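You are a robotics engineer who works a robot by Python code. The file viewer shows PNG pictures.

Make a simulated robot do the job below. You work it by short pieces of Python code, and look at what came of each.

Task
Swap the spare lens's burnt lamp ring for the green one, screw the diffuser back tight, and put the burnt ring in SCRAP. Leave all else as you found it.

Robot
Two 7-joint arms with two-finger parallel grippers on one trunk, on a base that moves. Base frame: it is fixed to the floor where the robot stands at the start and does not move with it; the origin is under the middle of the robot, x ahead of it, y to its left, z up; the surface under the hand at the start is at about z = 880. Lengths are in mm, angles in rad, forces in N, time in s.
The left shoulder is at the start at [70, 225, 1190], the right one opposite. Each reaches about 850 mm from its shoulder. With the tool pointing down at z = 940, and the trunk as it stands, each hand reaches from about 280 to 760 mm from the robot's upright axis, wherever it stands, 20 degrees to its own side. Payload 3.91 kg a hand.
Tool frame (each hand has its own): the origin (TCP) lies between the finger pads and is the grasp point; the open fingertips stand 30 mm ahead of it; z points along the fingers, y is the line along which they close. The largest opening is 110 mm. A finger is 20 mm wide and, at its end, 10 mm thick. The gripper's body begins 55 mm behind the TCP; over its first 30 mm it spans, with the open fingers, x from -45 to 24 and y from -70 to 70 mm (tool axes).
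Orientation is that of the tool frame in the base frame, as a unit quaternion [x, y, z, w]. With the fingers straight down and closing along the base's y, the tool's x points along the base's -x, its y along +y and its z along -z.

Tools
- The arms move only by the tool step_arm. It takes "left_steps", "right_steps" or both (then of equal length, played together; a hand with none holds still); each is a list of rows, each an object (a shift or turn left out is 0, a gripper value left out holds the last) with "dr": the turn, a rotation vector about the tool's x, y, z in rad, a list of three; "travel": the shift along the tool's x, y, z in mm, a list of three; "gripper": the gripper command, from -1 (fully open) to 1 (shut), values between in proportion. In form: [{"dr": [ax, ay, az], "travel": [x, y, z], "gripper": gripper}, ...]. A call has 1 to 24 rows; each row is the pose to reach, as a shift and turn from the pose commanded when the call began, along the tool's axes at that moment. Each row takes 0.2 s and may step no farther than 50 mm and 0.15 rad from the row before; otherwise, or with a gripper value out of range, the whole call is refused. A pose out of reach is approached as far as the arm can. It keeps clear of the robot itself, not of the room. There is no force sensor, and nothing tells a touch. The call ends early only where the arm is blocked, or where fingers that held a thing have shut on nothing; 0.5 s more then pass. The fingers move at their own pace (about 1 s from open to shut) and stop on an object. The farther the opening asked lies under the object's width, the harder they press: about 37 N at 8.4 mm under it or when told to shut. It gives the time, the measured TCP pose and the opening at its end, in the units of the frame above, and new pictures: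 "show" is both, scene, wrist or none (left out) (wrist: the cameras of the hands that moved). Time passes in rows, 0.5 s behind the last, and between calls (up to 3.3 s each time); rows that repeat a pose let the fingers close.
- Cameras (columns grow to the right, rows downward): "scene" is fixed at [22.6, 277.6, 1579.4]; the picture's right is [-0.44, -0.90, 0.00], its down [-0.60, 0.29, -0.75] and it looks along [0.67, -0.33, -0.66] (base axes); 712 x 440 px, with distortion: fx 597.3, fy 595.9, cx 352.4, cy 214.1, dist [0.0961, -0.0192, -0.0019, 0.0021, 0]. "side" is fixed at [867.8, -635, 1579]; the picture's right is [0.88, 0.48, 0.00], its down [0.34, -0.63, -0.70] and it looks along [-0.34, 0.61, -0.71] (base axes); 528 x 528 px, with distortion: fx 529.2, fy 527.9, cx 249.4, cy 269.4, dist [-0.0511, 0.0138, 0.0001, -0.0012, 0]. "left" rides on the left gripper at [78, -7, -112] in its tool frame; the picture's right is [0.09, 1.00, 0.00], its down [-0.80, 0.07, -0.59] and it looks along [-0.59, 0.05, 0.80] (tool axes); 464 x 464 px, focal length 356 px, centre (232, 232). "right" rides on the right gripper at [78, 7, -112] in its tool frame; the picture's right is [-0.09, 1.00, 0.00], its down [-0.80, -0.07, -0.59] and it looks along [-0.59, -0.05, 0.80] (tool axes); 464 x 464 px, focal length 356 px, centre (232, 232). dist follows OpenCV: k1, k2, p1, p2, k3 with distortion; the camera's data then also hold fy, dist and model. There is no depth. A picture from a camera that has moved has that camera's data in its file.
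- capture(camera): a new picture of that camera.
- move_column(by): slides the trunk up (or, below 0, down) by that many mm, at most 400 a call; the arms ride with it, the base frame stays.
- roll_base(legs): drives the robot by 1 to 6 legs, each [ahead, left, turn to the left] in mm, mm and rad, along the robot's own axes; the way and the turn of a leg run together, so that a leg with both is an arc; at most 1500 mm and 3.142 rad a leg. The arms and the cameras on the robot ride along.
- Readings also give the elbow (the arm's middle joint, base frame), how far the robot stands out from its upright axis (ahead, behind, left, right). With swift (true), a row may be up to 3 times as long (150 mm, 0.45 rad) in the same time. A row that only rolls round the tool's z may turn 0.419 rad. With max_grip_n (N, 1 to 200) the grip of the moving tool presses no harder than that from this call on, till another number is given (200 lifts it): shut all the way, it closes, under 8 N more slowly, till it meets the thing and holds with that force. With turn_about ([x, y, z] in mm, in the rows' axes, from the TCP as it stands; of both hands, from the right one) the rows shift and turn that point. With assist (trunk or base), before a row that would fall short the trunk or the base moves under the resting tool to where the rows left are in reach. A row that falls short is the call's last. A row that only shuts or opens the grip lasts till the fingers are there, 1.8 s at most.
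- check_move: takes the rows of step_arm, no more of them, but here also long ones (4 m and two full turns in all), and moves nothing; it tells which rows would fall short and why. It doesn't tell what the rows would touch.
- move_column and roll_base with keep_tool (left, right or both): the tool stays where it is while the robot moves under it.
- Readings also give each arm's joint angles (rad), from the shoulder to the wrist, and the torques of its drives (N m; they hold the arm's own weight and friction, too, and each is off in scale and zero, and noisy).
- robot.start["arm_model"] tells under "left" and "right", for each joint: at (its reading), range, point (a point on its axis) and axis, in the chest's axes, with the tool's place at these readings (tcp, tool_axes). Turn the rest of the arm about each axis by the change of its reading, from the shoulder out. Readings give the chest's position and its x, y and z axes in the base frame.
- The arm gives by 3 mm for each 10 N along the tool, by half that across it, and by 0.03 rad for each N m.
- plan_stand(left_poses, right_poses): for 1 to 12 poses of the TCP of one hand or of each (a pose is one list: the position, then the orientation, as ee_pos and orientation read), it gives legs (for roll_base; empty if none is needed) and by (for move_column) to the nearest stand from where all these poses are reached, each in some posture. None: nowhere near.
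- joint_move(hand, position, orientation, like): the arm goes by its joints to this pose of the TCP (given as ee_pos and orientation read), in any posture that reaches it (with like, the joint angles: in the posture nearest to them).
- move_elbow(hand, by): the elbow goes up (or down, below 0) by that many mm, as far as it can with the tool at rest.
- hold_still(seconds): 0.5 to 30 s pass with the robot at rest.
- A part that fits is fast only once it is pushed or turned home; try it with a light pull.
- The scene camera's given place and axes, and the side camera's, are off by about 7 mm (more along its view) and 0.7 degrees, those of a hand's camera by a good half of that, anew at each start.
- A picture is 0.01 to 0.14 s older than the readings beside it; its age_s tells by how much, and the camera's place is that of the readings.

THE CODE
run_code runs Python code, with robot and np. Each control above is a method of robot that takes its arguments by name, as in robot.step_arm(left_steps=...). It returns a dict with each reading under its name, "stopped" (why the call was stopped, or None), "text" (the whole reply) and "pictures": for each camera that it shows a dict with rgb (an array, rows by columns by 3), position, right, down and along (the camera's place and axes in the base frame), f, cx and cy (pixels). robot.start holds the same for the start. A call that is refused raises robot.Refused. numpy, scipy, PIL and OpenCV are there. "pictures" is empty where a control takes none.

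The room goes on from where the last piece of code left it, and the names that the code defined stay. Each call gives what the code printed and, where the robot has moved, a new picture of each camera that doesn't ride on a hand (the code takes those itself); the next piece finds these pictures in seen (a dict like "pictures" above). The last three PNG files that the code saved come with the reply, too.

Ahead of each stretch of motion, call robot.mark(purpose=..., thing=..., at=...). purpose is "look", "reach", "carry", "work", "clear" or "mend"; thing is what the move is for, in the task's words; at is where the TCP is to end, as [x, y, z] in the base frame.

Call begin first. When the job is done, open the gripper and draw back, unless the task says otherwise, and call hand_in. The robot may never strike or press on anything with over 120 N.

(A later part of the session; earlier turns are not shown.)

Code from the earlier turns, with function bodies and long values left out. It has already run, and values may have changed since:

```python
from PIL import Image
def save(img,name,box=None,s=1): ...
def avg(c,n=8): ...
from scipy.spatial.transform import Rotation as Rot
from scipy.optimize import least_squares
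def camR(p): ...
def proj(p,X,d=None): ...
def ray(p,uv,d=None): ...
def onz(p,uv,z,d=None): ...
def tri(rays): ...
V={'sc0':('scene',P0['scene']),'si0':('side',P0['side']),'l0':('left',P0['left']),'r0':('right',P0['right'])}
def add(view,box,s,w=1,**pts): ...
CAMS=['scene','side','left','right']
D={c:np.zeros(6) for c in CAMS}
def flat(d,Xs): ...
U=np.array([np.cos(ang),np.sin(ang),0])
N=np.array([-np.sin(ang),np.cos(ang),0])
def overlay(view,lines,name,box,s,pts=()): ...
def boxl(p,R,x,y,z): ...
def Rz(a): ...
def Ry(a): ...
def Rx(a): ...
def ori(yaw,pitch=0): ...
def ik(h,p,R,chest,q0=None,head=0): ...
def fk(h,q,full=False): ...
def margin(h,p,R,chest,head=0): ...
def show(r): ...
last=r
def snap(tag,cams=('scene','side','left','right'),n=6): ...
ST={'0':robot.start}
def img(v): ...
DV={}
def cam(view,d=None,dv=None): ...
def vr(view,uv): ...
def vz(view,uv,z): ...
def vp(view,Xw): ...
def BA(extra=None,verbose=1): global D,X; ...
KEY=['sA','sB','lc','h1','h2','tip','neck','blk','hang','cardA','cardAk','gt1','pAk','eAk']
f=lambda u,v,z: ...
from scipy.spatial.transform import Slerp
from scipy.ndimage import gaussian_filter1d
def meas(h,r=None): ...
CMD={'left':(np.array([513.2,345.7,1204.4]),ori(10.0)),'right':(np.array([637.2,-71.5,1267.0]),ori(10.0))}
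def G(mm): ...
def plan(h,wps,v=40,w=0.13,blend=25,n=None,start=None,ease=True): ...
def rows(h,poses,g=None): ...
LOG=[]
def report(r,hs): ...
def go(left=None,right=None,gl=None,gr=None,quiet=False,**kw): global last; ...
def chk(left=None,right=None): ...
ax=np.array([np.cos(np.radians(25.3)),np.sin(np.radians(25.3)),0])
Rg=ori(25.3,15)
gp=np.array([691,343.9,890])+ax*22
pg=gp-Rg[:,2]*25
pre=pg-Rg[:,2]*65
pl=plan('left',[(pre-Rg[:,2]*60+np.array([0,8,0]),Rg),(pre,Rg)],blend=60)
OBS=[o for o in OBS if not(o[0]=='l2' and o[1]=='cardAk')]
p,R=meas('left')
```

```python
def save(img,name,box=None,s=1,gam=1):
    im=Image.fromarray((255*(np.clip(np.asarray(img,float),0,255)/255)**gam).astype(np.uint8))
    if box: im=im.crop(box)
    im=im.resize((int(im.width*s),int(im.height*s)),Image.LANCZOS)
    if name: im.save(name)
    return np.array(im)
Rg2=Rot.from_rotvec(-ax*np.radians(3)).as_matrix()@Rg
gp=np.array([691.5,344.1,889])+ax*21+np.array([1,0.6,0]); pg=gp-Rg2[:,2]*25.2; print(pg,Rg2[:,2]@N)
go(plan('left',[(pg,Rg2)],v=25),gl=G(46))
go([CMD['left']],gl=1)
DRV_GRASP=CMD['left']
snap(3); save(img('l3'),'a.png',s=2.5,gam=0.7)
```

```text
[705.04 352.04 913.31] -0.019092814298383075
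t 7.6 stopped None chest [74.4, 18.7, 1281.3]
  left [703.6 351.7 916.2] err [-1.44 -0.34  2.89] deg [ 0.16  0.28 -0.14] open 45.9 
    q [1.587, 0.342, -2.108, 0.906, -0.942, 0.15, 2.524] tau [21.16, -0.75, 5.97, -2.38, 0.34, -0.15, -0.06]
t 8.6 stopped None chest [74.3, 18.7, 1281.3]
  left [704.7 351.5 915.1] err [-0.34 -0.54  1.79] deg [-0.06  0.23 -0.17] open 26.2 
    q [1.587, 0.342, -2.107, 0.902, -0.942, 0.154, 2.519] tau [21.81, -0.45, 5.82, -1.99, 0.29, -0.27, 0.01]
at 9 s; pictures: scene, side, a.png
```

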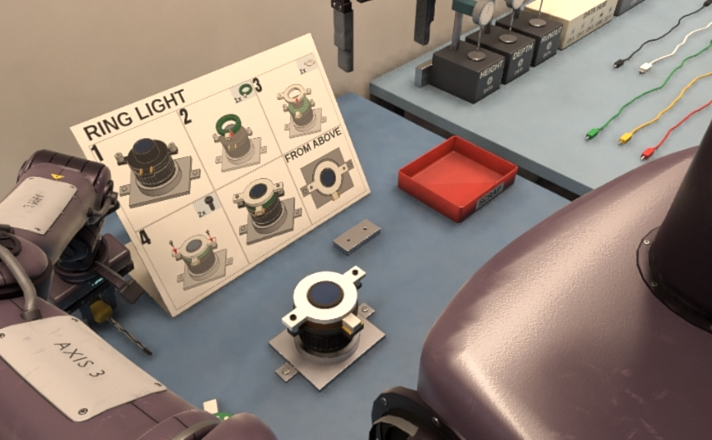

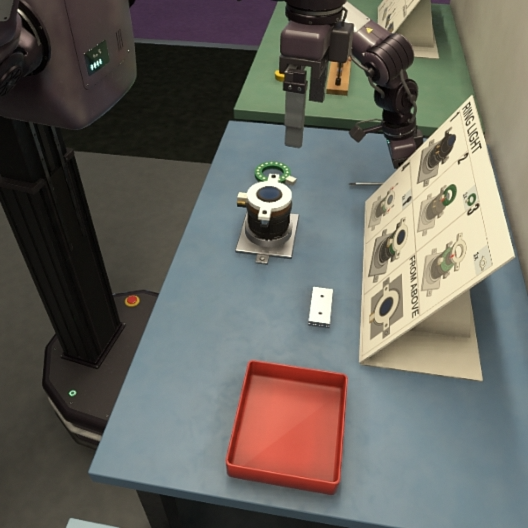

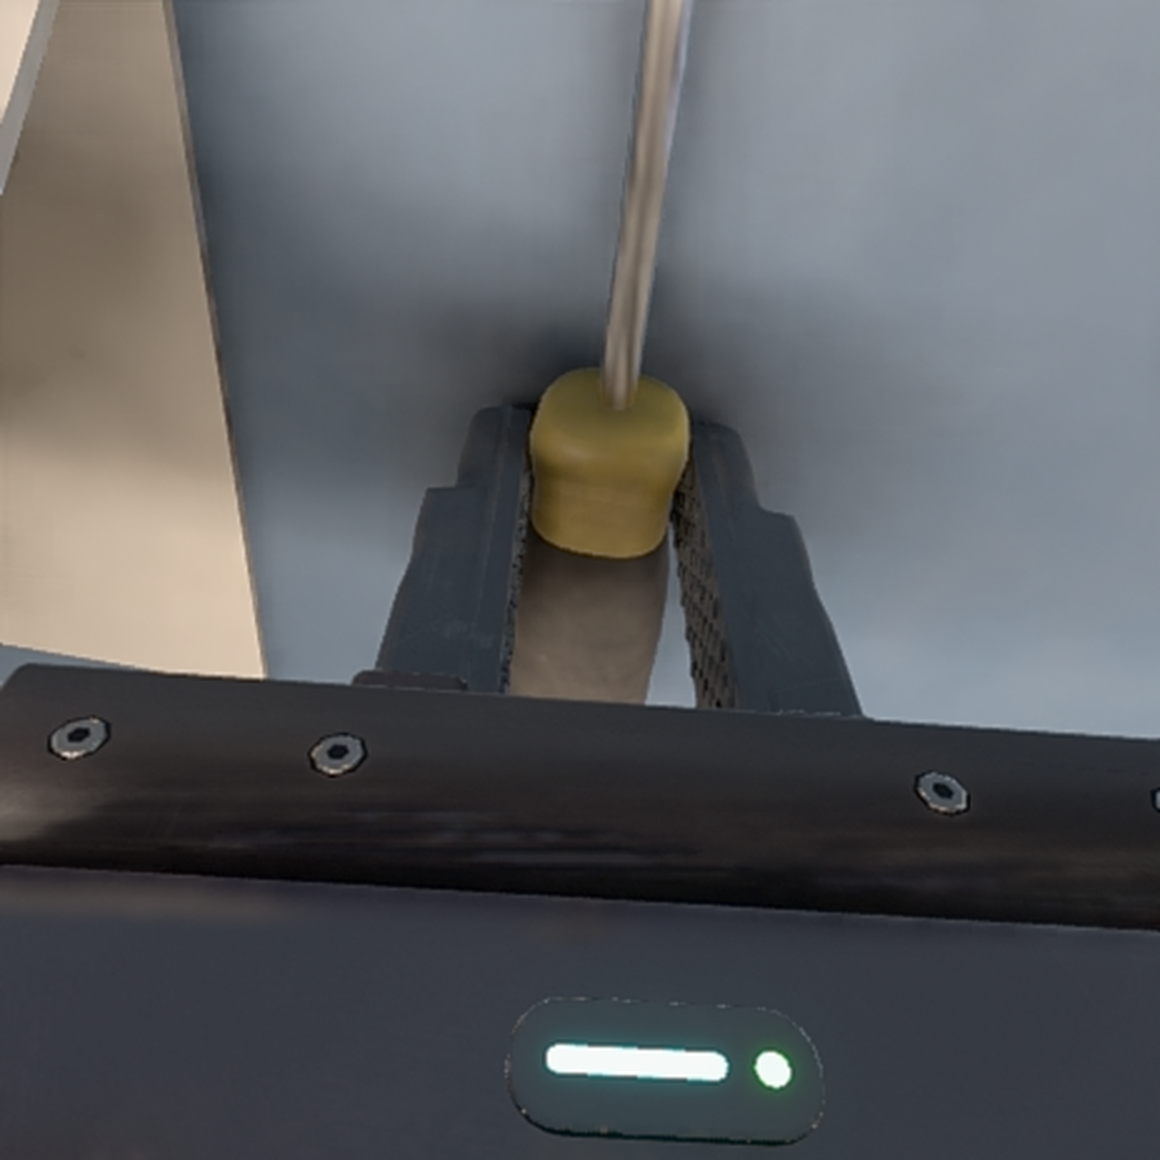

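```python
p,R=meas('left')
for nm,a,b in [('neck top',(601,275),(620,409)),('collar top end',(590,393),(600,555)),('collar bottom',(590,254),(600,369))]:
    Q,e=tri([vr('l2',np.array(a)/2.5),vr('l3',np.array(b)/2.5)]); print(nm,Q,e,R.T@(Q-p))
print(R.T@(X['neck']-p),R.T@(X['tip']-p))
dT=R.T@(X['tip']-X['neck']); dT/=np.linalg.norm(dT); print(dT,np.degrees(np.arctan2(dT[2],dT[0])))
CH=np.array(last['chest position'])+np.array([5,1,-5])
for yaw in(-30,-45,-60):
  for pos in [(560,-20,1170),(560,-40,1200),(580,20,1190)]:
    RL=ori(yaw,90+17.5)
    q,ep,er,pts=ik('left',pos,RL,CH,last['left_joint angles'],10); print(yaw,pos,q,round(ep),round(er),pts[3].round(),pts[4].round(),pts[5].round(),(pos+RL@[78,-7,-112]).round())
    q,ep,er,pts=ik('right',np.array(pos)+RL[:,2]*25+[0,0,55],ori(yaw+90),CH,last['right_joint angles'],10); print('     R',q,round(ep),round(er),pts[3].round(),pts[4].round())
a=np.hstack([save(img('si2'),None,(335,165,395,205),8),save(img('si3'),None,(335,165,395,205),8)]); b=np.hstack([save(img('sc2'),None,(85,295,165,365),6),save(img('sc3'),None,(85,295,165,365),6)])
save(np.vstack([a,b]),'a.png')
```

```text
neck top [683.11 341.76 901.54] [2.0483827969851447, 2.0483827969851065] [26.35  1.05  7.03]
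collar top end [706.2  352.77 907.95] [1.9398595320583296, 1.9398595320581797] [-0.02  0.88  7.36]
collar bottom [689.02 341.38 885.71] [1.4453986227211633, 1.4453986227210418] [25.4  -0.98 23.79]
[21.9   0.38 23.97] [123.29   0.08   1.64]
[ 0.98 -0.   -0.22] -12.422995571564066
-30 (560, -20, 1170) [ 0.79  0.42 -1.53  1.98  0.83 -0.32  0.51] 0 0 [ 285.  388. 1079.] [ 356.  112. 1072.] [ 403.   71. 1113.] [ 484.   16. 1062.]
     R [ 2.53  0.36 -2.25  1.61 -1.31  0.86  1.76] 0 0 [ 370. -250. 1504.] [ 527.  -13. 1471.]
-30 (560, -40, 1200) [ 2.47 -0.4  -2.56  2.03  0.14 -1.55  2.94] 17 2 [ 305.  158. 1480.] [ 395.   81. 1219.] [ 409.   54. 1151.] [ 484.   -4. 1092.]
     R [ 2.61  0.35 -2.31  1.58 -1.34  0.95  1.66] 0 0 [ 351. -252. 1518.] [ 525.  -26. 1496.]
-30 (580, 20, 1190) [ 0.92  0.55 -1.55  2.02  0.79 -0.35  0.67] 0 0 [ 289.  426. 1116.] [ 378.  155. 1092.] [ 423.  111. 1133.] [ 504.   56. 1082.]
     R [ 2.51  0.18 -2.29  1.41 -1.29  0.98  1.72] 0 0 [ 371. -196. 1511.] [ 543.   31. 1484.]
-45 (560, -20, 1170) [ 0.95  0.55 -1.58  1.98  0.62 -0.15  0.85] 0 0 [ 292.  429. 1122.] [ 389.  163. 1084.] [ 432.  108. 1113.] [ 496.   34. 1062.]
     R [ 2.53  0.38 -2.24  1.64 -1.32  0.86  2.02] 0 0 [ 369. -256. 1504.] [ 523.  -18. 1472.]
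-45 (560, -40, 1200) [ 1.03  0.5  -1.59  1.99  0.61 -0.25  0.88] 0 0 [ 313.  417. 1137.] [ 395.  145. 1110.] [ 432.   88. 1143.] [ 496.   14. 1092.]
     R [ 2.62  0.37 -2.31  1.61 -1.35  0.94  1.92] 0 0 [ 349. -258. 1518.] [ 522.  -32. 1497.]
-45 (580, 20, 1190) [ 1.03  0.67 -1.56  1.99  0.57 -0.12  0.98] 0 0 [ 284.  456. 1150.] [ 408.  203. 1106.] [ 452.  148. 1133.] [ 516.   74. 1082.]
     R [ 2.52  0.2  -2.28  1.44 -1.3   0.97  1.98] 0 0 [ 370. -203. 1511.] [ 539.   26. 1485.]
-60 (560, -20, 1170) [ 1.03  0.61 -1.57  1.9   0.44  0.13  1.07] 0 0 [ 294.  444. 1145.] [ 426.  195. 1095.] [ 469.  137. 1113.] [ 512.   49. 1062.]
     R [ 2.54  0.4  -2.23  1.66 -1.33  0.84  2.28] 0 0 [ 368. -263. 1503.] [ 519.  -22. 1472.]
-60 (560, -40, 1200) [ 1.1   0.57 -1.57  1.92  0.43  0.04  1.11] 0 0 [ 311.  435. 1158.] [ 431.  178. 1122.] [ 469.  117. 1143.] [ 512.   29. 1092.]
     R [ 2.63  0.39 -2.3   1.63 -1.36  0.93  2.19] 0 0 [ 347. -265. 1517.] [ 517.  -36. 1497.]
-60 (580, 20, 1190) [ 1.09  0.7  -1.55  1.89  0.42  0.19  1.18] 0 0 [ 285.  466. 1167.] [ 442.  233. 1116.] [ 489.  177. 1133.] [ 532.   89. 1082.]
     R [ 2.52  0.22 -2.26  1.46 -1.32  0.95  2.25] 0 0 [ 370. -210. 1511.] [ 535.   22. 1486.]
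at 9 s; pictures: a.png
```

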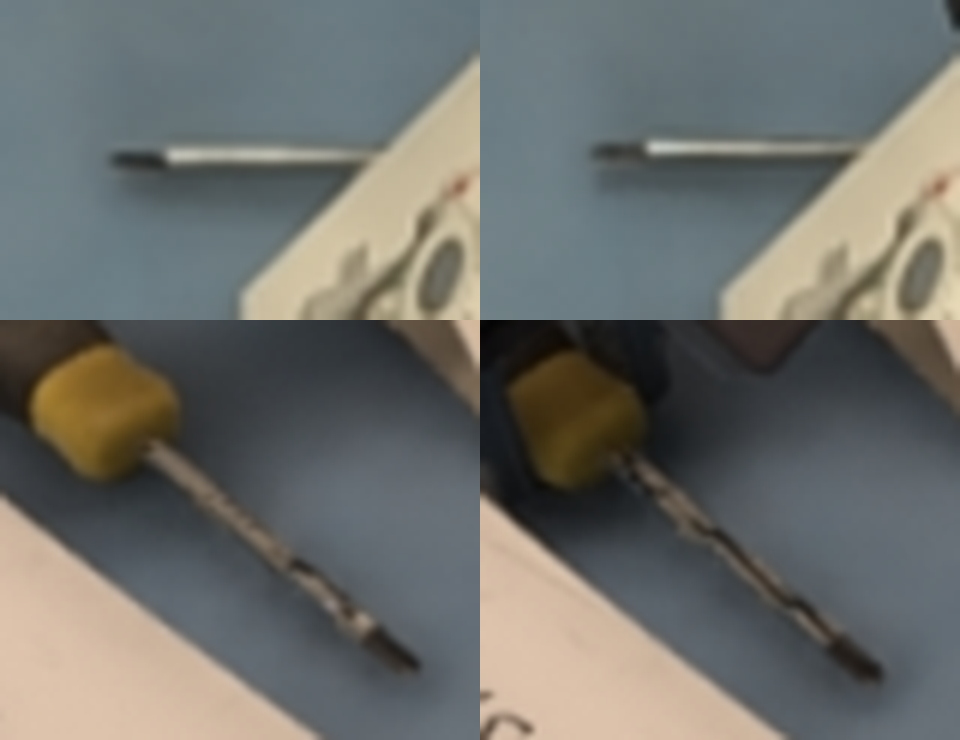

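```python
def fingers(h,st):
    p,R=meas(h,st); o=st[h+'_opening']/2
    return boxl(p,R,(-10,10),(o,o+10),(0,30))+boxl(p,R,(-10,10),(-o-10,-o),(0,30))
a=overlay('l3',fingers('left',ST['3'])+[np.array([X['tip'],X['neck']])],None,(160,60,320,300),4)
b=overlay('l2',fingers('left',ST['2'])+[np.array([X['tip'],X['neck']])],None,(140,60,340,300),4)
save(np.hstack([a,b]),'a.png',gam=0.7)
for v in('l0','l1','l2','l3'):
    p,R=meas('left',ST[v[1:]]); c=V[v][1]; print(R.T@(c['position']-p),R.T@c['along']*100,R.T@c['right']*100)
print(robot.capture(camera='left')['text'])
```

```text
[  77.5    -9.08 -110.82] [-59.14   4.96  80.48] [ 8.71 99.62  0.27]
[  79.07   -8.25 -111.59] [-59.38   5.35  80.29] [ 8.98 99.59  0.  ]
[  78.78   -7.47 -110.26] [-59.38   4.92  80.31] [ 8.6  99.64  0.25]
[  79.41   -6.82 -112.01] [-59.09   5.28  80.51] [ 8.81 99.61 -0.05]
taken
at 9 s; pictures: a.png
```

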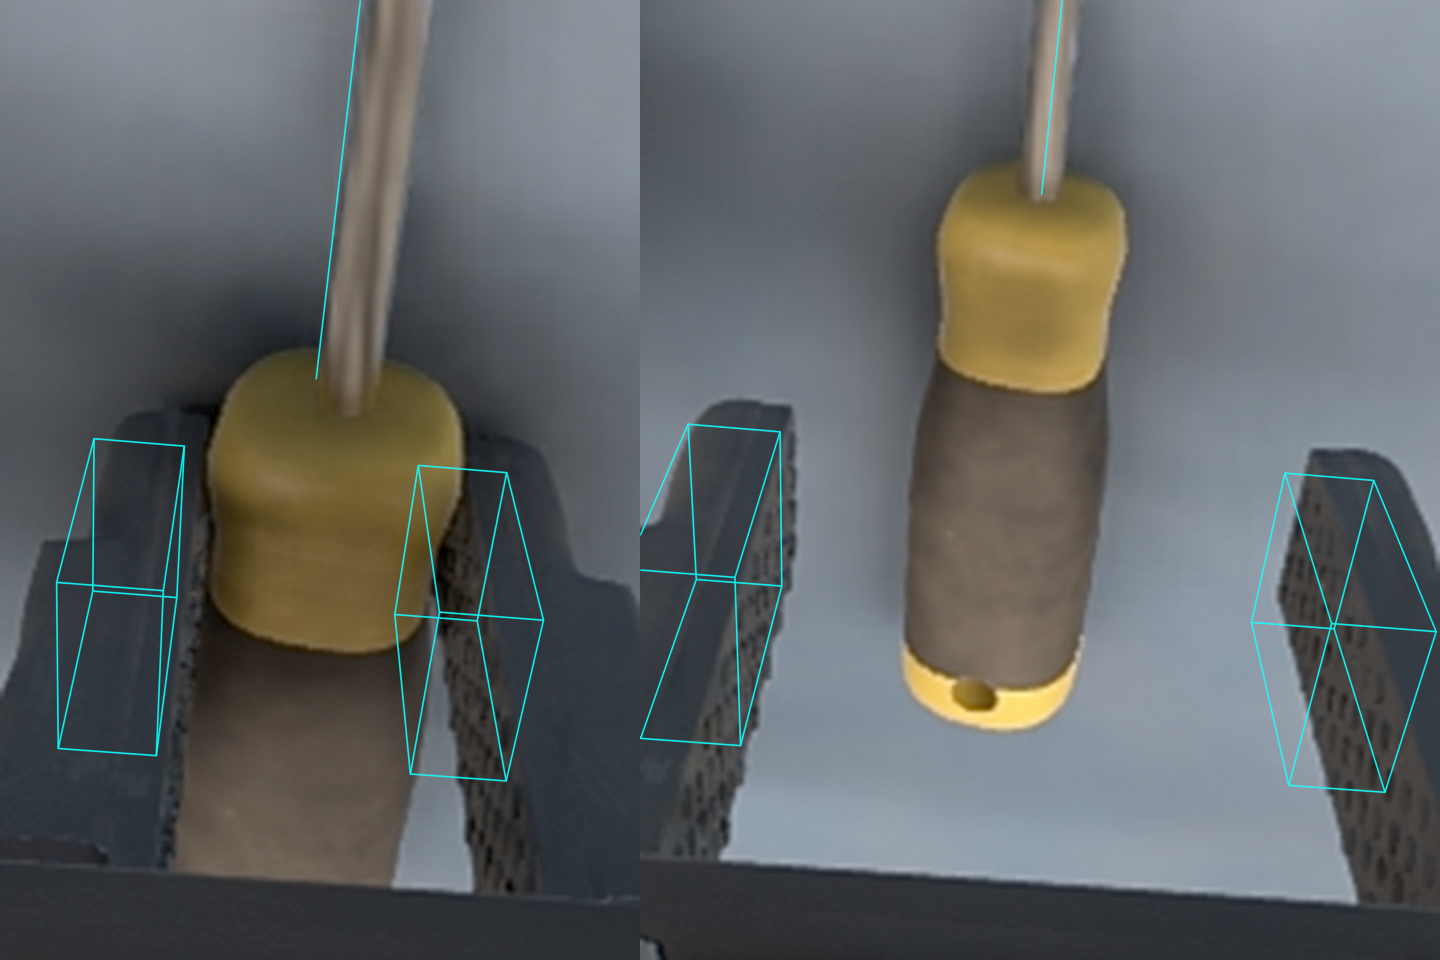

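```python
a=np.hstack([save(img('l1'),None,(85,145,135,215),10,0.6),save(img('l1'),None,(345,165,395,235),10,0.6)])
b=np.hstack([save(img('r0'),None,(75,165,125,235),10,0.6),save(img('r1'),None,(340,145,390,215),10,0.6)])
save(np.vstack([a,b]),'a.png')
```

```text
at 9 s; pictures: a.png
```

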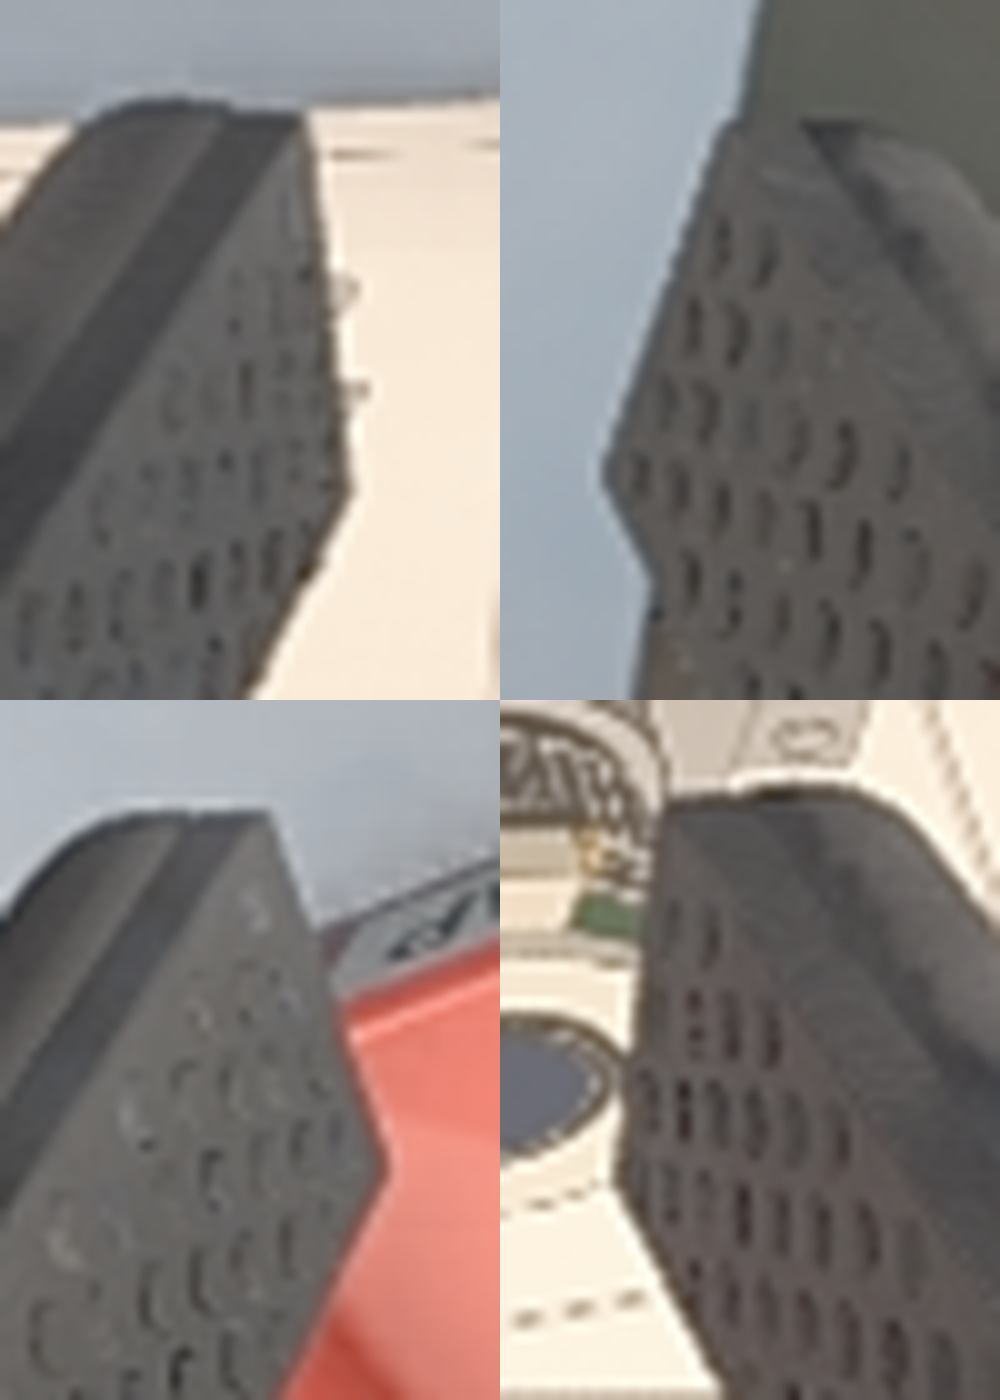

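```python
th=np.radians(36.42)
_M=np.array([[0,1,0],[-np.cos(th),0,-np.sin(th)],[-np.sin(th),0,np.cos(th)]]).T
MOUNT={'left':(np.array([78,-6.85,-112.]),Rz(-5.02)@_M),'right':(np.array([78,6.85,-112.]),Rz(5.02)@_M)}
FING={'left':np.array([(115.5,156.0),(120.4,194.2),(368.0,176.8),(355.0,212.7)]),'right':np.array([(102.1,176.0),(114.2,212.2),(356.4,154.5),(351.2,192.6)])}
FP=np.array([(10,-55,30),(-10,-55,30),(10,55,30),(-10,55,30)],float)
def tcp(view,dv=None):
    h,p=V[view]
    if '_T' not in p:
        Rc=camR(p)@MOUNT[h][1].T; pe,Re=meas(h,ST[view[1:]])
        Rm=Rot.from_matrix([Rc,Re]).mean().as_matrix(); pc=np.array(p['position'])-Rm@MOUNT[h][0]
        p['_T']=((pc+pe)/2,Rm)
    o,R=p['_T']; dv=DV.get(view) if dv is None else dv
    if dv is not None: o=o+dv[:3]; R=Rot.from_rotvec(dv[3:]).as_matrix()@R
    return o,R
def mk(o,R,d,p={'f':356.,'cx':232.,'cy':232.}):
    o=o+R@d[:3]; R=R@Rot.from_rotvec(d[3:6]).as_matrix()
    q={k:p[k] for k in('f','cx','cy','fy','dist') if k in p}; q.update(position=o,right=R[:,0],down=R[:,1],along=R[:,2]); return q
def hcam(h,pose=(np.zeros(3),np.eye(3)),d=None): return mk(pose[0]+pose[1]@MOUNT[h][0],pose[1]@MOUNT[h][1],D[h] if d is None else d)
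def cam(view,d=None,dv=None):
    c,p=V[view]; d=D[c] if d is None else d
    if c in MOUNT: return hcam(c,tcp(view,dv),d)
    return mk(np.array(p['position'],float),camR(p),d,p)
def flat2(d,Xs):
    r=flat(d,Xs)
    for h in MOUNT: r+=list(((proj(hcam(h,d=d[h]),FP)-FING[h])/0.5).ravel())
    return r
BA(flat2)
for h in MOUNT: print((proj(hcam(h),FP)-FING[h]).ravel())
p,R=tcp('l3'); print(R.T@(X['neck']-p),R.T@(X['tip']-p),vp('l3',X['neck'])*2.5)
for v in('l0','l1','l2','l3'): print(V[v][1]['_T'][0]-meas('left',ST[v[1:]])[0])
```

```text
scene [ 0.96 -2.36  1.96] [0.6  0.21 0.27]
side [-1.02  2.14 -9.68] [ 0.29 -0.35  0.32]
left [-3.03 -0.45  0.01] [ 0.02 -0.42 -0.11]
right [ 1.35 -1.37  1.68] [-0.4   0.    0.14]
l0 [-0.17  0.67 -0.08] [ 0.08  0.08 -0.03]
l1 [-0.03 -0.08  0.29] [-0.06 -0.04  0.  ]
l2 [-0.1  -0.39  0.01] [-0.03 -0.02 -0.02]
r0 [ 0.25  0.12 -0.09] [ 0.04 -0.09  0.  ]
r1 [ 0.04 -0.15 -0.13] [-0.07 -0.01  0.01]
binAk [ 782.73 -192.05  918.64] [('sc0', 0.1), ('si0', 0.2), ('r0', 0.9)]
blk [615.76 305.69 885.5 ] [('l1', 0.3), ('l0', 0.1), ('sc0', 0.5), ('si0', 0.2)]
cardA [654.65 261.45 882.56] [('si0', 0.5), ('sc0', 0.1), ('l0', 0.2), ('l1', 0.2)]
cardAk [832.91 322.23 885.44] [('l1', 0.1), ('sc0', 0.1)]
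eAk [504.86 140.54 978.05] [('sc0', 0.6), ('si0', 0.4), ('l0', 0.3)]
gt1 [493.29 259.08 889.23] [('si0', 0.2), ('l0', 0.2), ('sc0', 0.3), ('l1', 0.3)]
h1 [681.32 -40.21 890.79] [('si0', 0.2), ('sc0', 0.4), ('r1', 0.1)]
h2 [694.09 -78.13 890.83] [('si0', 0.2), ('r0', 0.3), ('sc0', 0.3), ('r1', 0.3)]
hang [776.62 378.33 906.87] [('l1', 0.0), ('sc0', 0.5), ('l2', 0.6)]
lc [516.67  74.11 980.12] [('sc0', 0.0), ('si0', 0.1)]
neck [694.3  342.42 888.64] [('l0', 0.3), ('sc0', 0.7), ('l1', 0.3), ('l2', 0.6)]
pAk [547.51 152.07 884.82] [('sc0', 0.2), ('si0', 0.1), ('l0', 0.3), ('l1', 0.5)]
sA [499.07 127.05 980.07] [('sc0', 0.0), ('si0', 0.0), ('l0', 0.0)]
sB [534.45  20.92 980.04] [('sc0', 0.0), ('si0', 0.0)]
tip [601.17 298.34 883.52] [('si0', 0.4), ('l0', 0.5), ('sc0', 0.4), ('l1', 0.4)]
[ 0.38 -0.6   0.18  1.49 -0.38 -1.02 -0.44  0.77]
[-0.5  -1.15  0.47  0.55  0.07 -0.75  0.02  1.95]
[18.89 -2.48 22.36] [119.84  -2.51   1.08] [600.7  383.84]
[ 0.25 -1.2  -0.6 ]
[-0.34 -0.72 -0.14]
[ 0.09 -0.41 -0.87]
[-0.64 -0.27 -0.19]
at 9 s; pictures: none, as the robot has not moved
```

```python
RL=ori(-50,102); pL=np.array([560,-20,1160.])
wl=[(pg-Rg2[:,2]*70+N*6,Rg2),((610,322,1085),ori(20,35)),((560,170,1150),ori(-20,78)),(pL,RL)]
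pl=plan('left',wl,v=36,w=0.125,blend=50)
hx=pL+RL[:,2]*26
pr=plan('right',[((hx[0],hx[1],1298),ori(40))],n=10)
chk(pl,pr)
q=last['left_joint angles']
for p,R in pl[::2]:
    q,ep,er,pts=ik('left',p,R,CH,q,10); b=p+R@[-85,0,44]; print(p.round(),q,round(ep),'butt u,n,z',round((b-X['cardA'])@U),round((b-X['cardA'])@N),round(b[2]),'tip',(p+R@[120,0,1]).round())
```

```text
21 rows: every row is in reach
[700. 352. 930.] [ 1.37  0.43 -1.49  0.85 -1.2  -0.25  2.21] 0 butt u,n,z 165 82 909 tip [596. 301. 898.]
[675. 349. 992.] [ 1.55  0.58 -1.64  1.2  -1.25 -0.19  2.43] 0 butt u,n,z 141 85 977 tip [572. 300. 954.]
[ 637.  333. 1047.] [ 1.67  0.74 -1.69  1.6  -1.26 -0.34  2.61] 0 butt u,n,z 102 79 1048 tip [540. 293. 990.]
[ 608.  310. 1088.] [ 1.73  0.84 -1.67  1.9  -1.26 -0.49  2.69] 0 butt u,n,z 65 59 1105 tip [ 518.  281. 1013.]
[ 595.  276. 1105.] [ 1.49  0.94 -1.4   2.08 -1.18 -0.69  2.51] 0 butt u,n,z 36 18 1139 tip [ 517.  260. 1015.]
[ 583.  240. 1120.] [ 1.15  1.02 -1.12  2.22 -0.91 -0.83  2.13] 0 butt u,n,z 3 -23 1169 tip [ 521.  235. 1018.]
[ 571.  204. 1135.] [ 0.97  1.09 -1.11  2.32 -0.4  -0.82  1.65] 0 butt u,n,z -33 -61 1198 tip [ 528.  207. 1024.]
[ 561.  163. 1149.] [ 0.85  1.08 -1.18  2.35  0.02 -0.69  1.23] 0 butt u,n,z -72 -102 1223 tip [ 539.  169. 1031.]
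[ 560.   99. 1154.] [ 0.78  0.92 -1.22  2.27  0.2  -0.5   1.  ] 0 butt u,n,z -108 -160 1236 tip [ 554.   99. 1034.]
[ 560.   31. 1157.] [ 0.73  0.73 -1.24  2.13  0.24 -0.28  0.88] 0 butt u,n,z -143 -219 1246 tip [ 568.   20. 1038.]
[ 560.  -20. 1160.] [ 0.71  0.57 -1.24  2.    0.22 -0.09  0.81] 0 butt u,n,z -169 -261 1252 tip [ 577.  -40. 1043.]
at 9 s; pictures: scene, side
```

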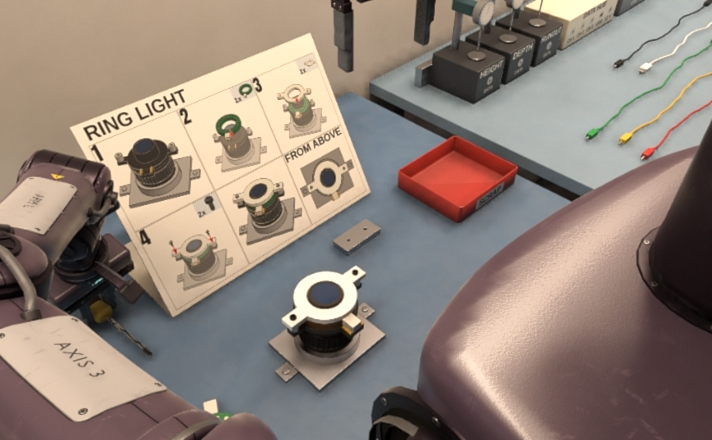

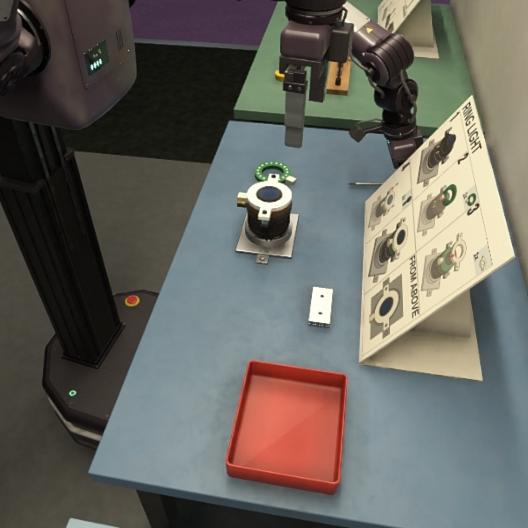

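```python
robot.mark(purpose='carry',thing='screwdriver',at=list(map(float,pL)))
PL_OUT=pl
go(pl,pr,gr=G(56))
snap(4); save(img('l4'),'a.png',s=2,gam=0.7); save(img('r4'),'b.png',s=2.5,gam=0.7)
```

```text
t 13.9 stopped None chest [74.5, 18.3, 1279.5]
  left [ 558.8  -21.7 1162.4] err [-1.2 -1.7  2.4] deg [-0.06  0.39  0.11] open 26.2 
    q [1.463, 0.503, -2.093, 1.958, 0.822, -0.271, 1.197] tau [15.59, -0.49, 9.54, 3.43, 1.85, 0.4, -0.07]
  right [ 575.4  -41.1 1300. ] err [-0.95 -1.62  2.  ] deg [-0.15  0.07 -0.23] open 55.8 
    q [2.721, 0.239, -2.414, 1.531, -1.292, 1.1, 1.998] tau [11.51, 0.96, 4.14, -4.96, -0.15, 0.2, 0.0]
at 14 s; pictures: scene, side, a.png, b.png
```

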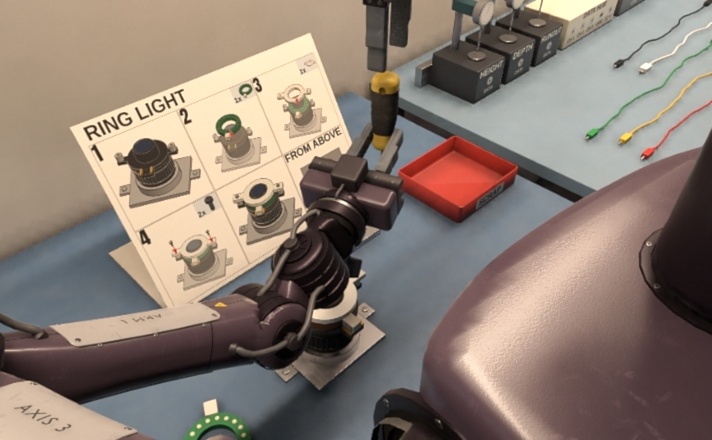

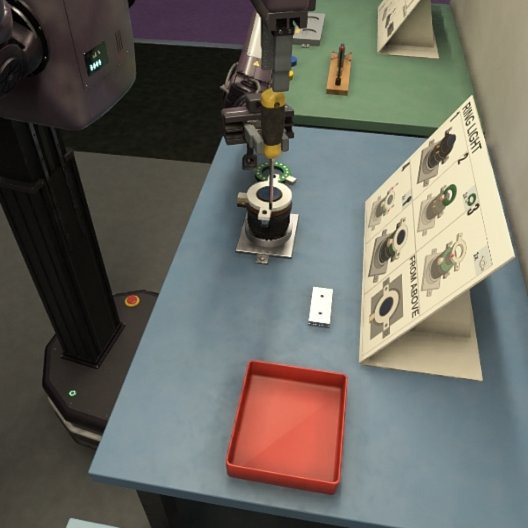

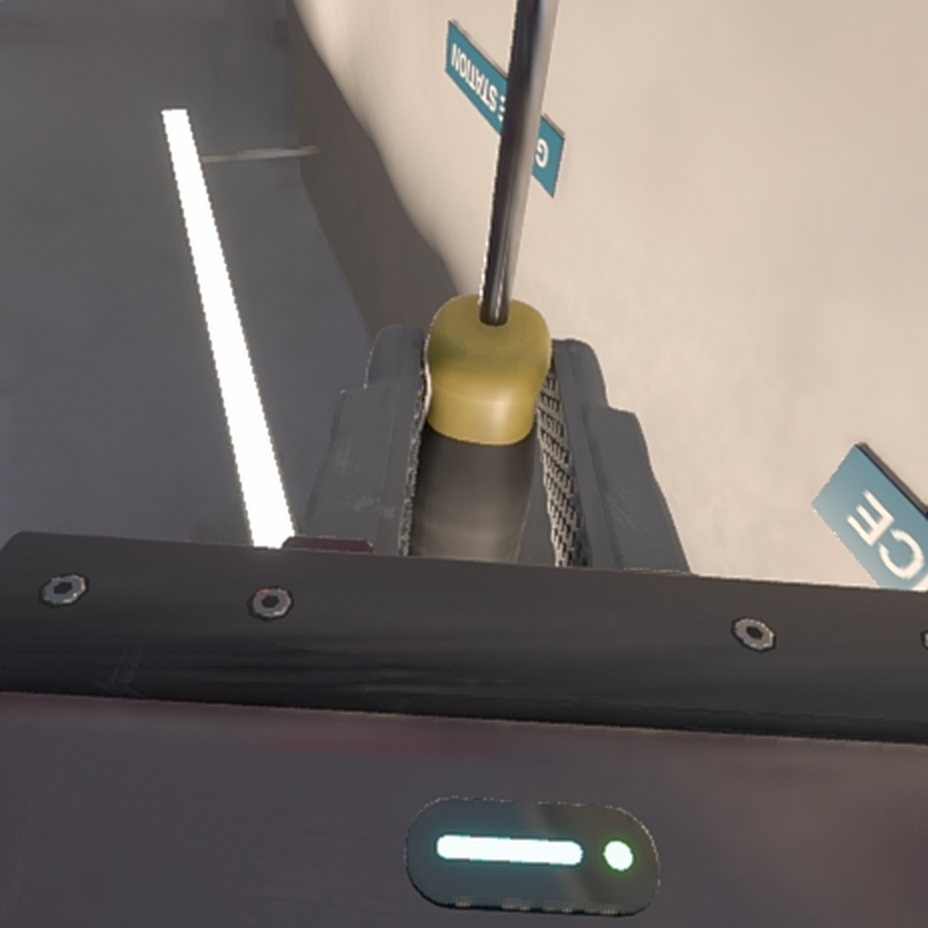

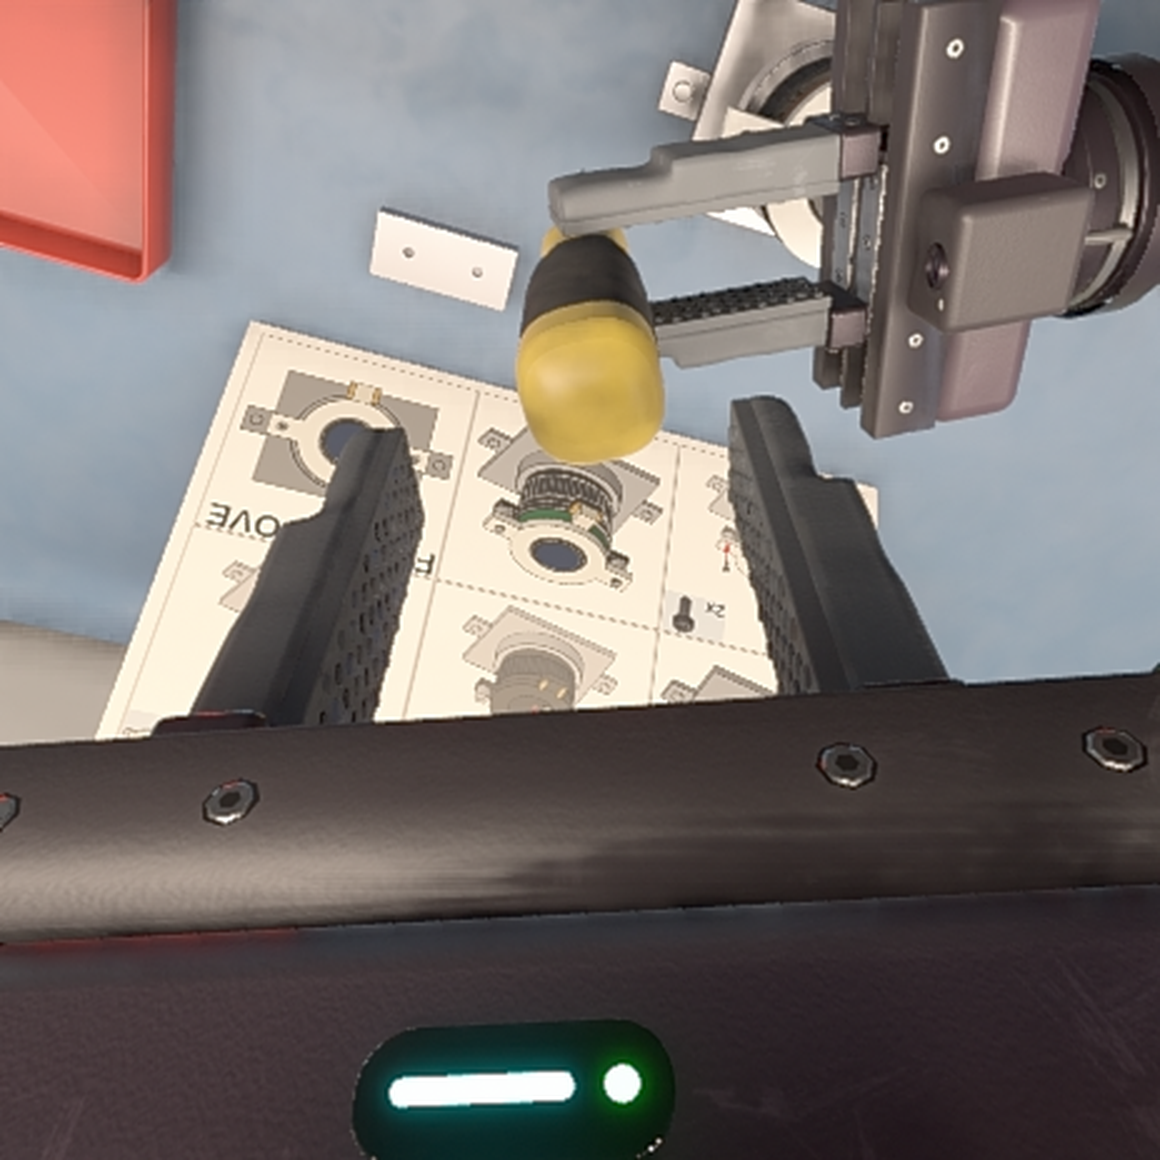

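```python
F=fingers('left',ST['4'])+fingers('right',ST['4']); p,R=tcp('r4'); axl=[np.array([p,p+R[:,2]*270])]
a=np.hstack([overlay('si4',F+axl,None,(245,40,305,215),7),save(img('si4'),None,(245,40,305,215),7)]); save(a,'a.png',gam=0.8)
a=np.hstack([overlay('sc4',F+axl,None,(350,30,415,260),5.5),save(img('sc4'),None,(350,30,415,260),5.5)]); save(a,'b.png',gam=0.8)
save(img('r4'),'c.png',(90,10,300,200),6)
```

```text
at 14 s; pictures: a.png, b.png, c.png
```

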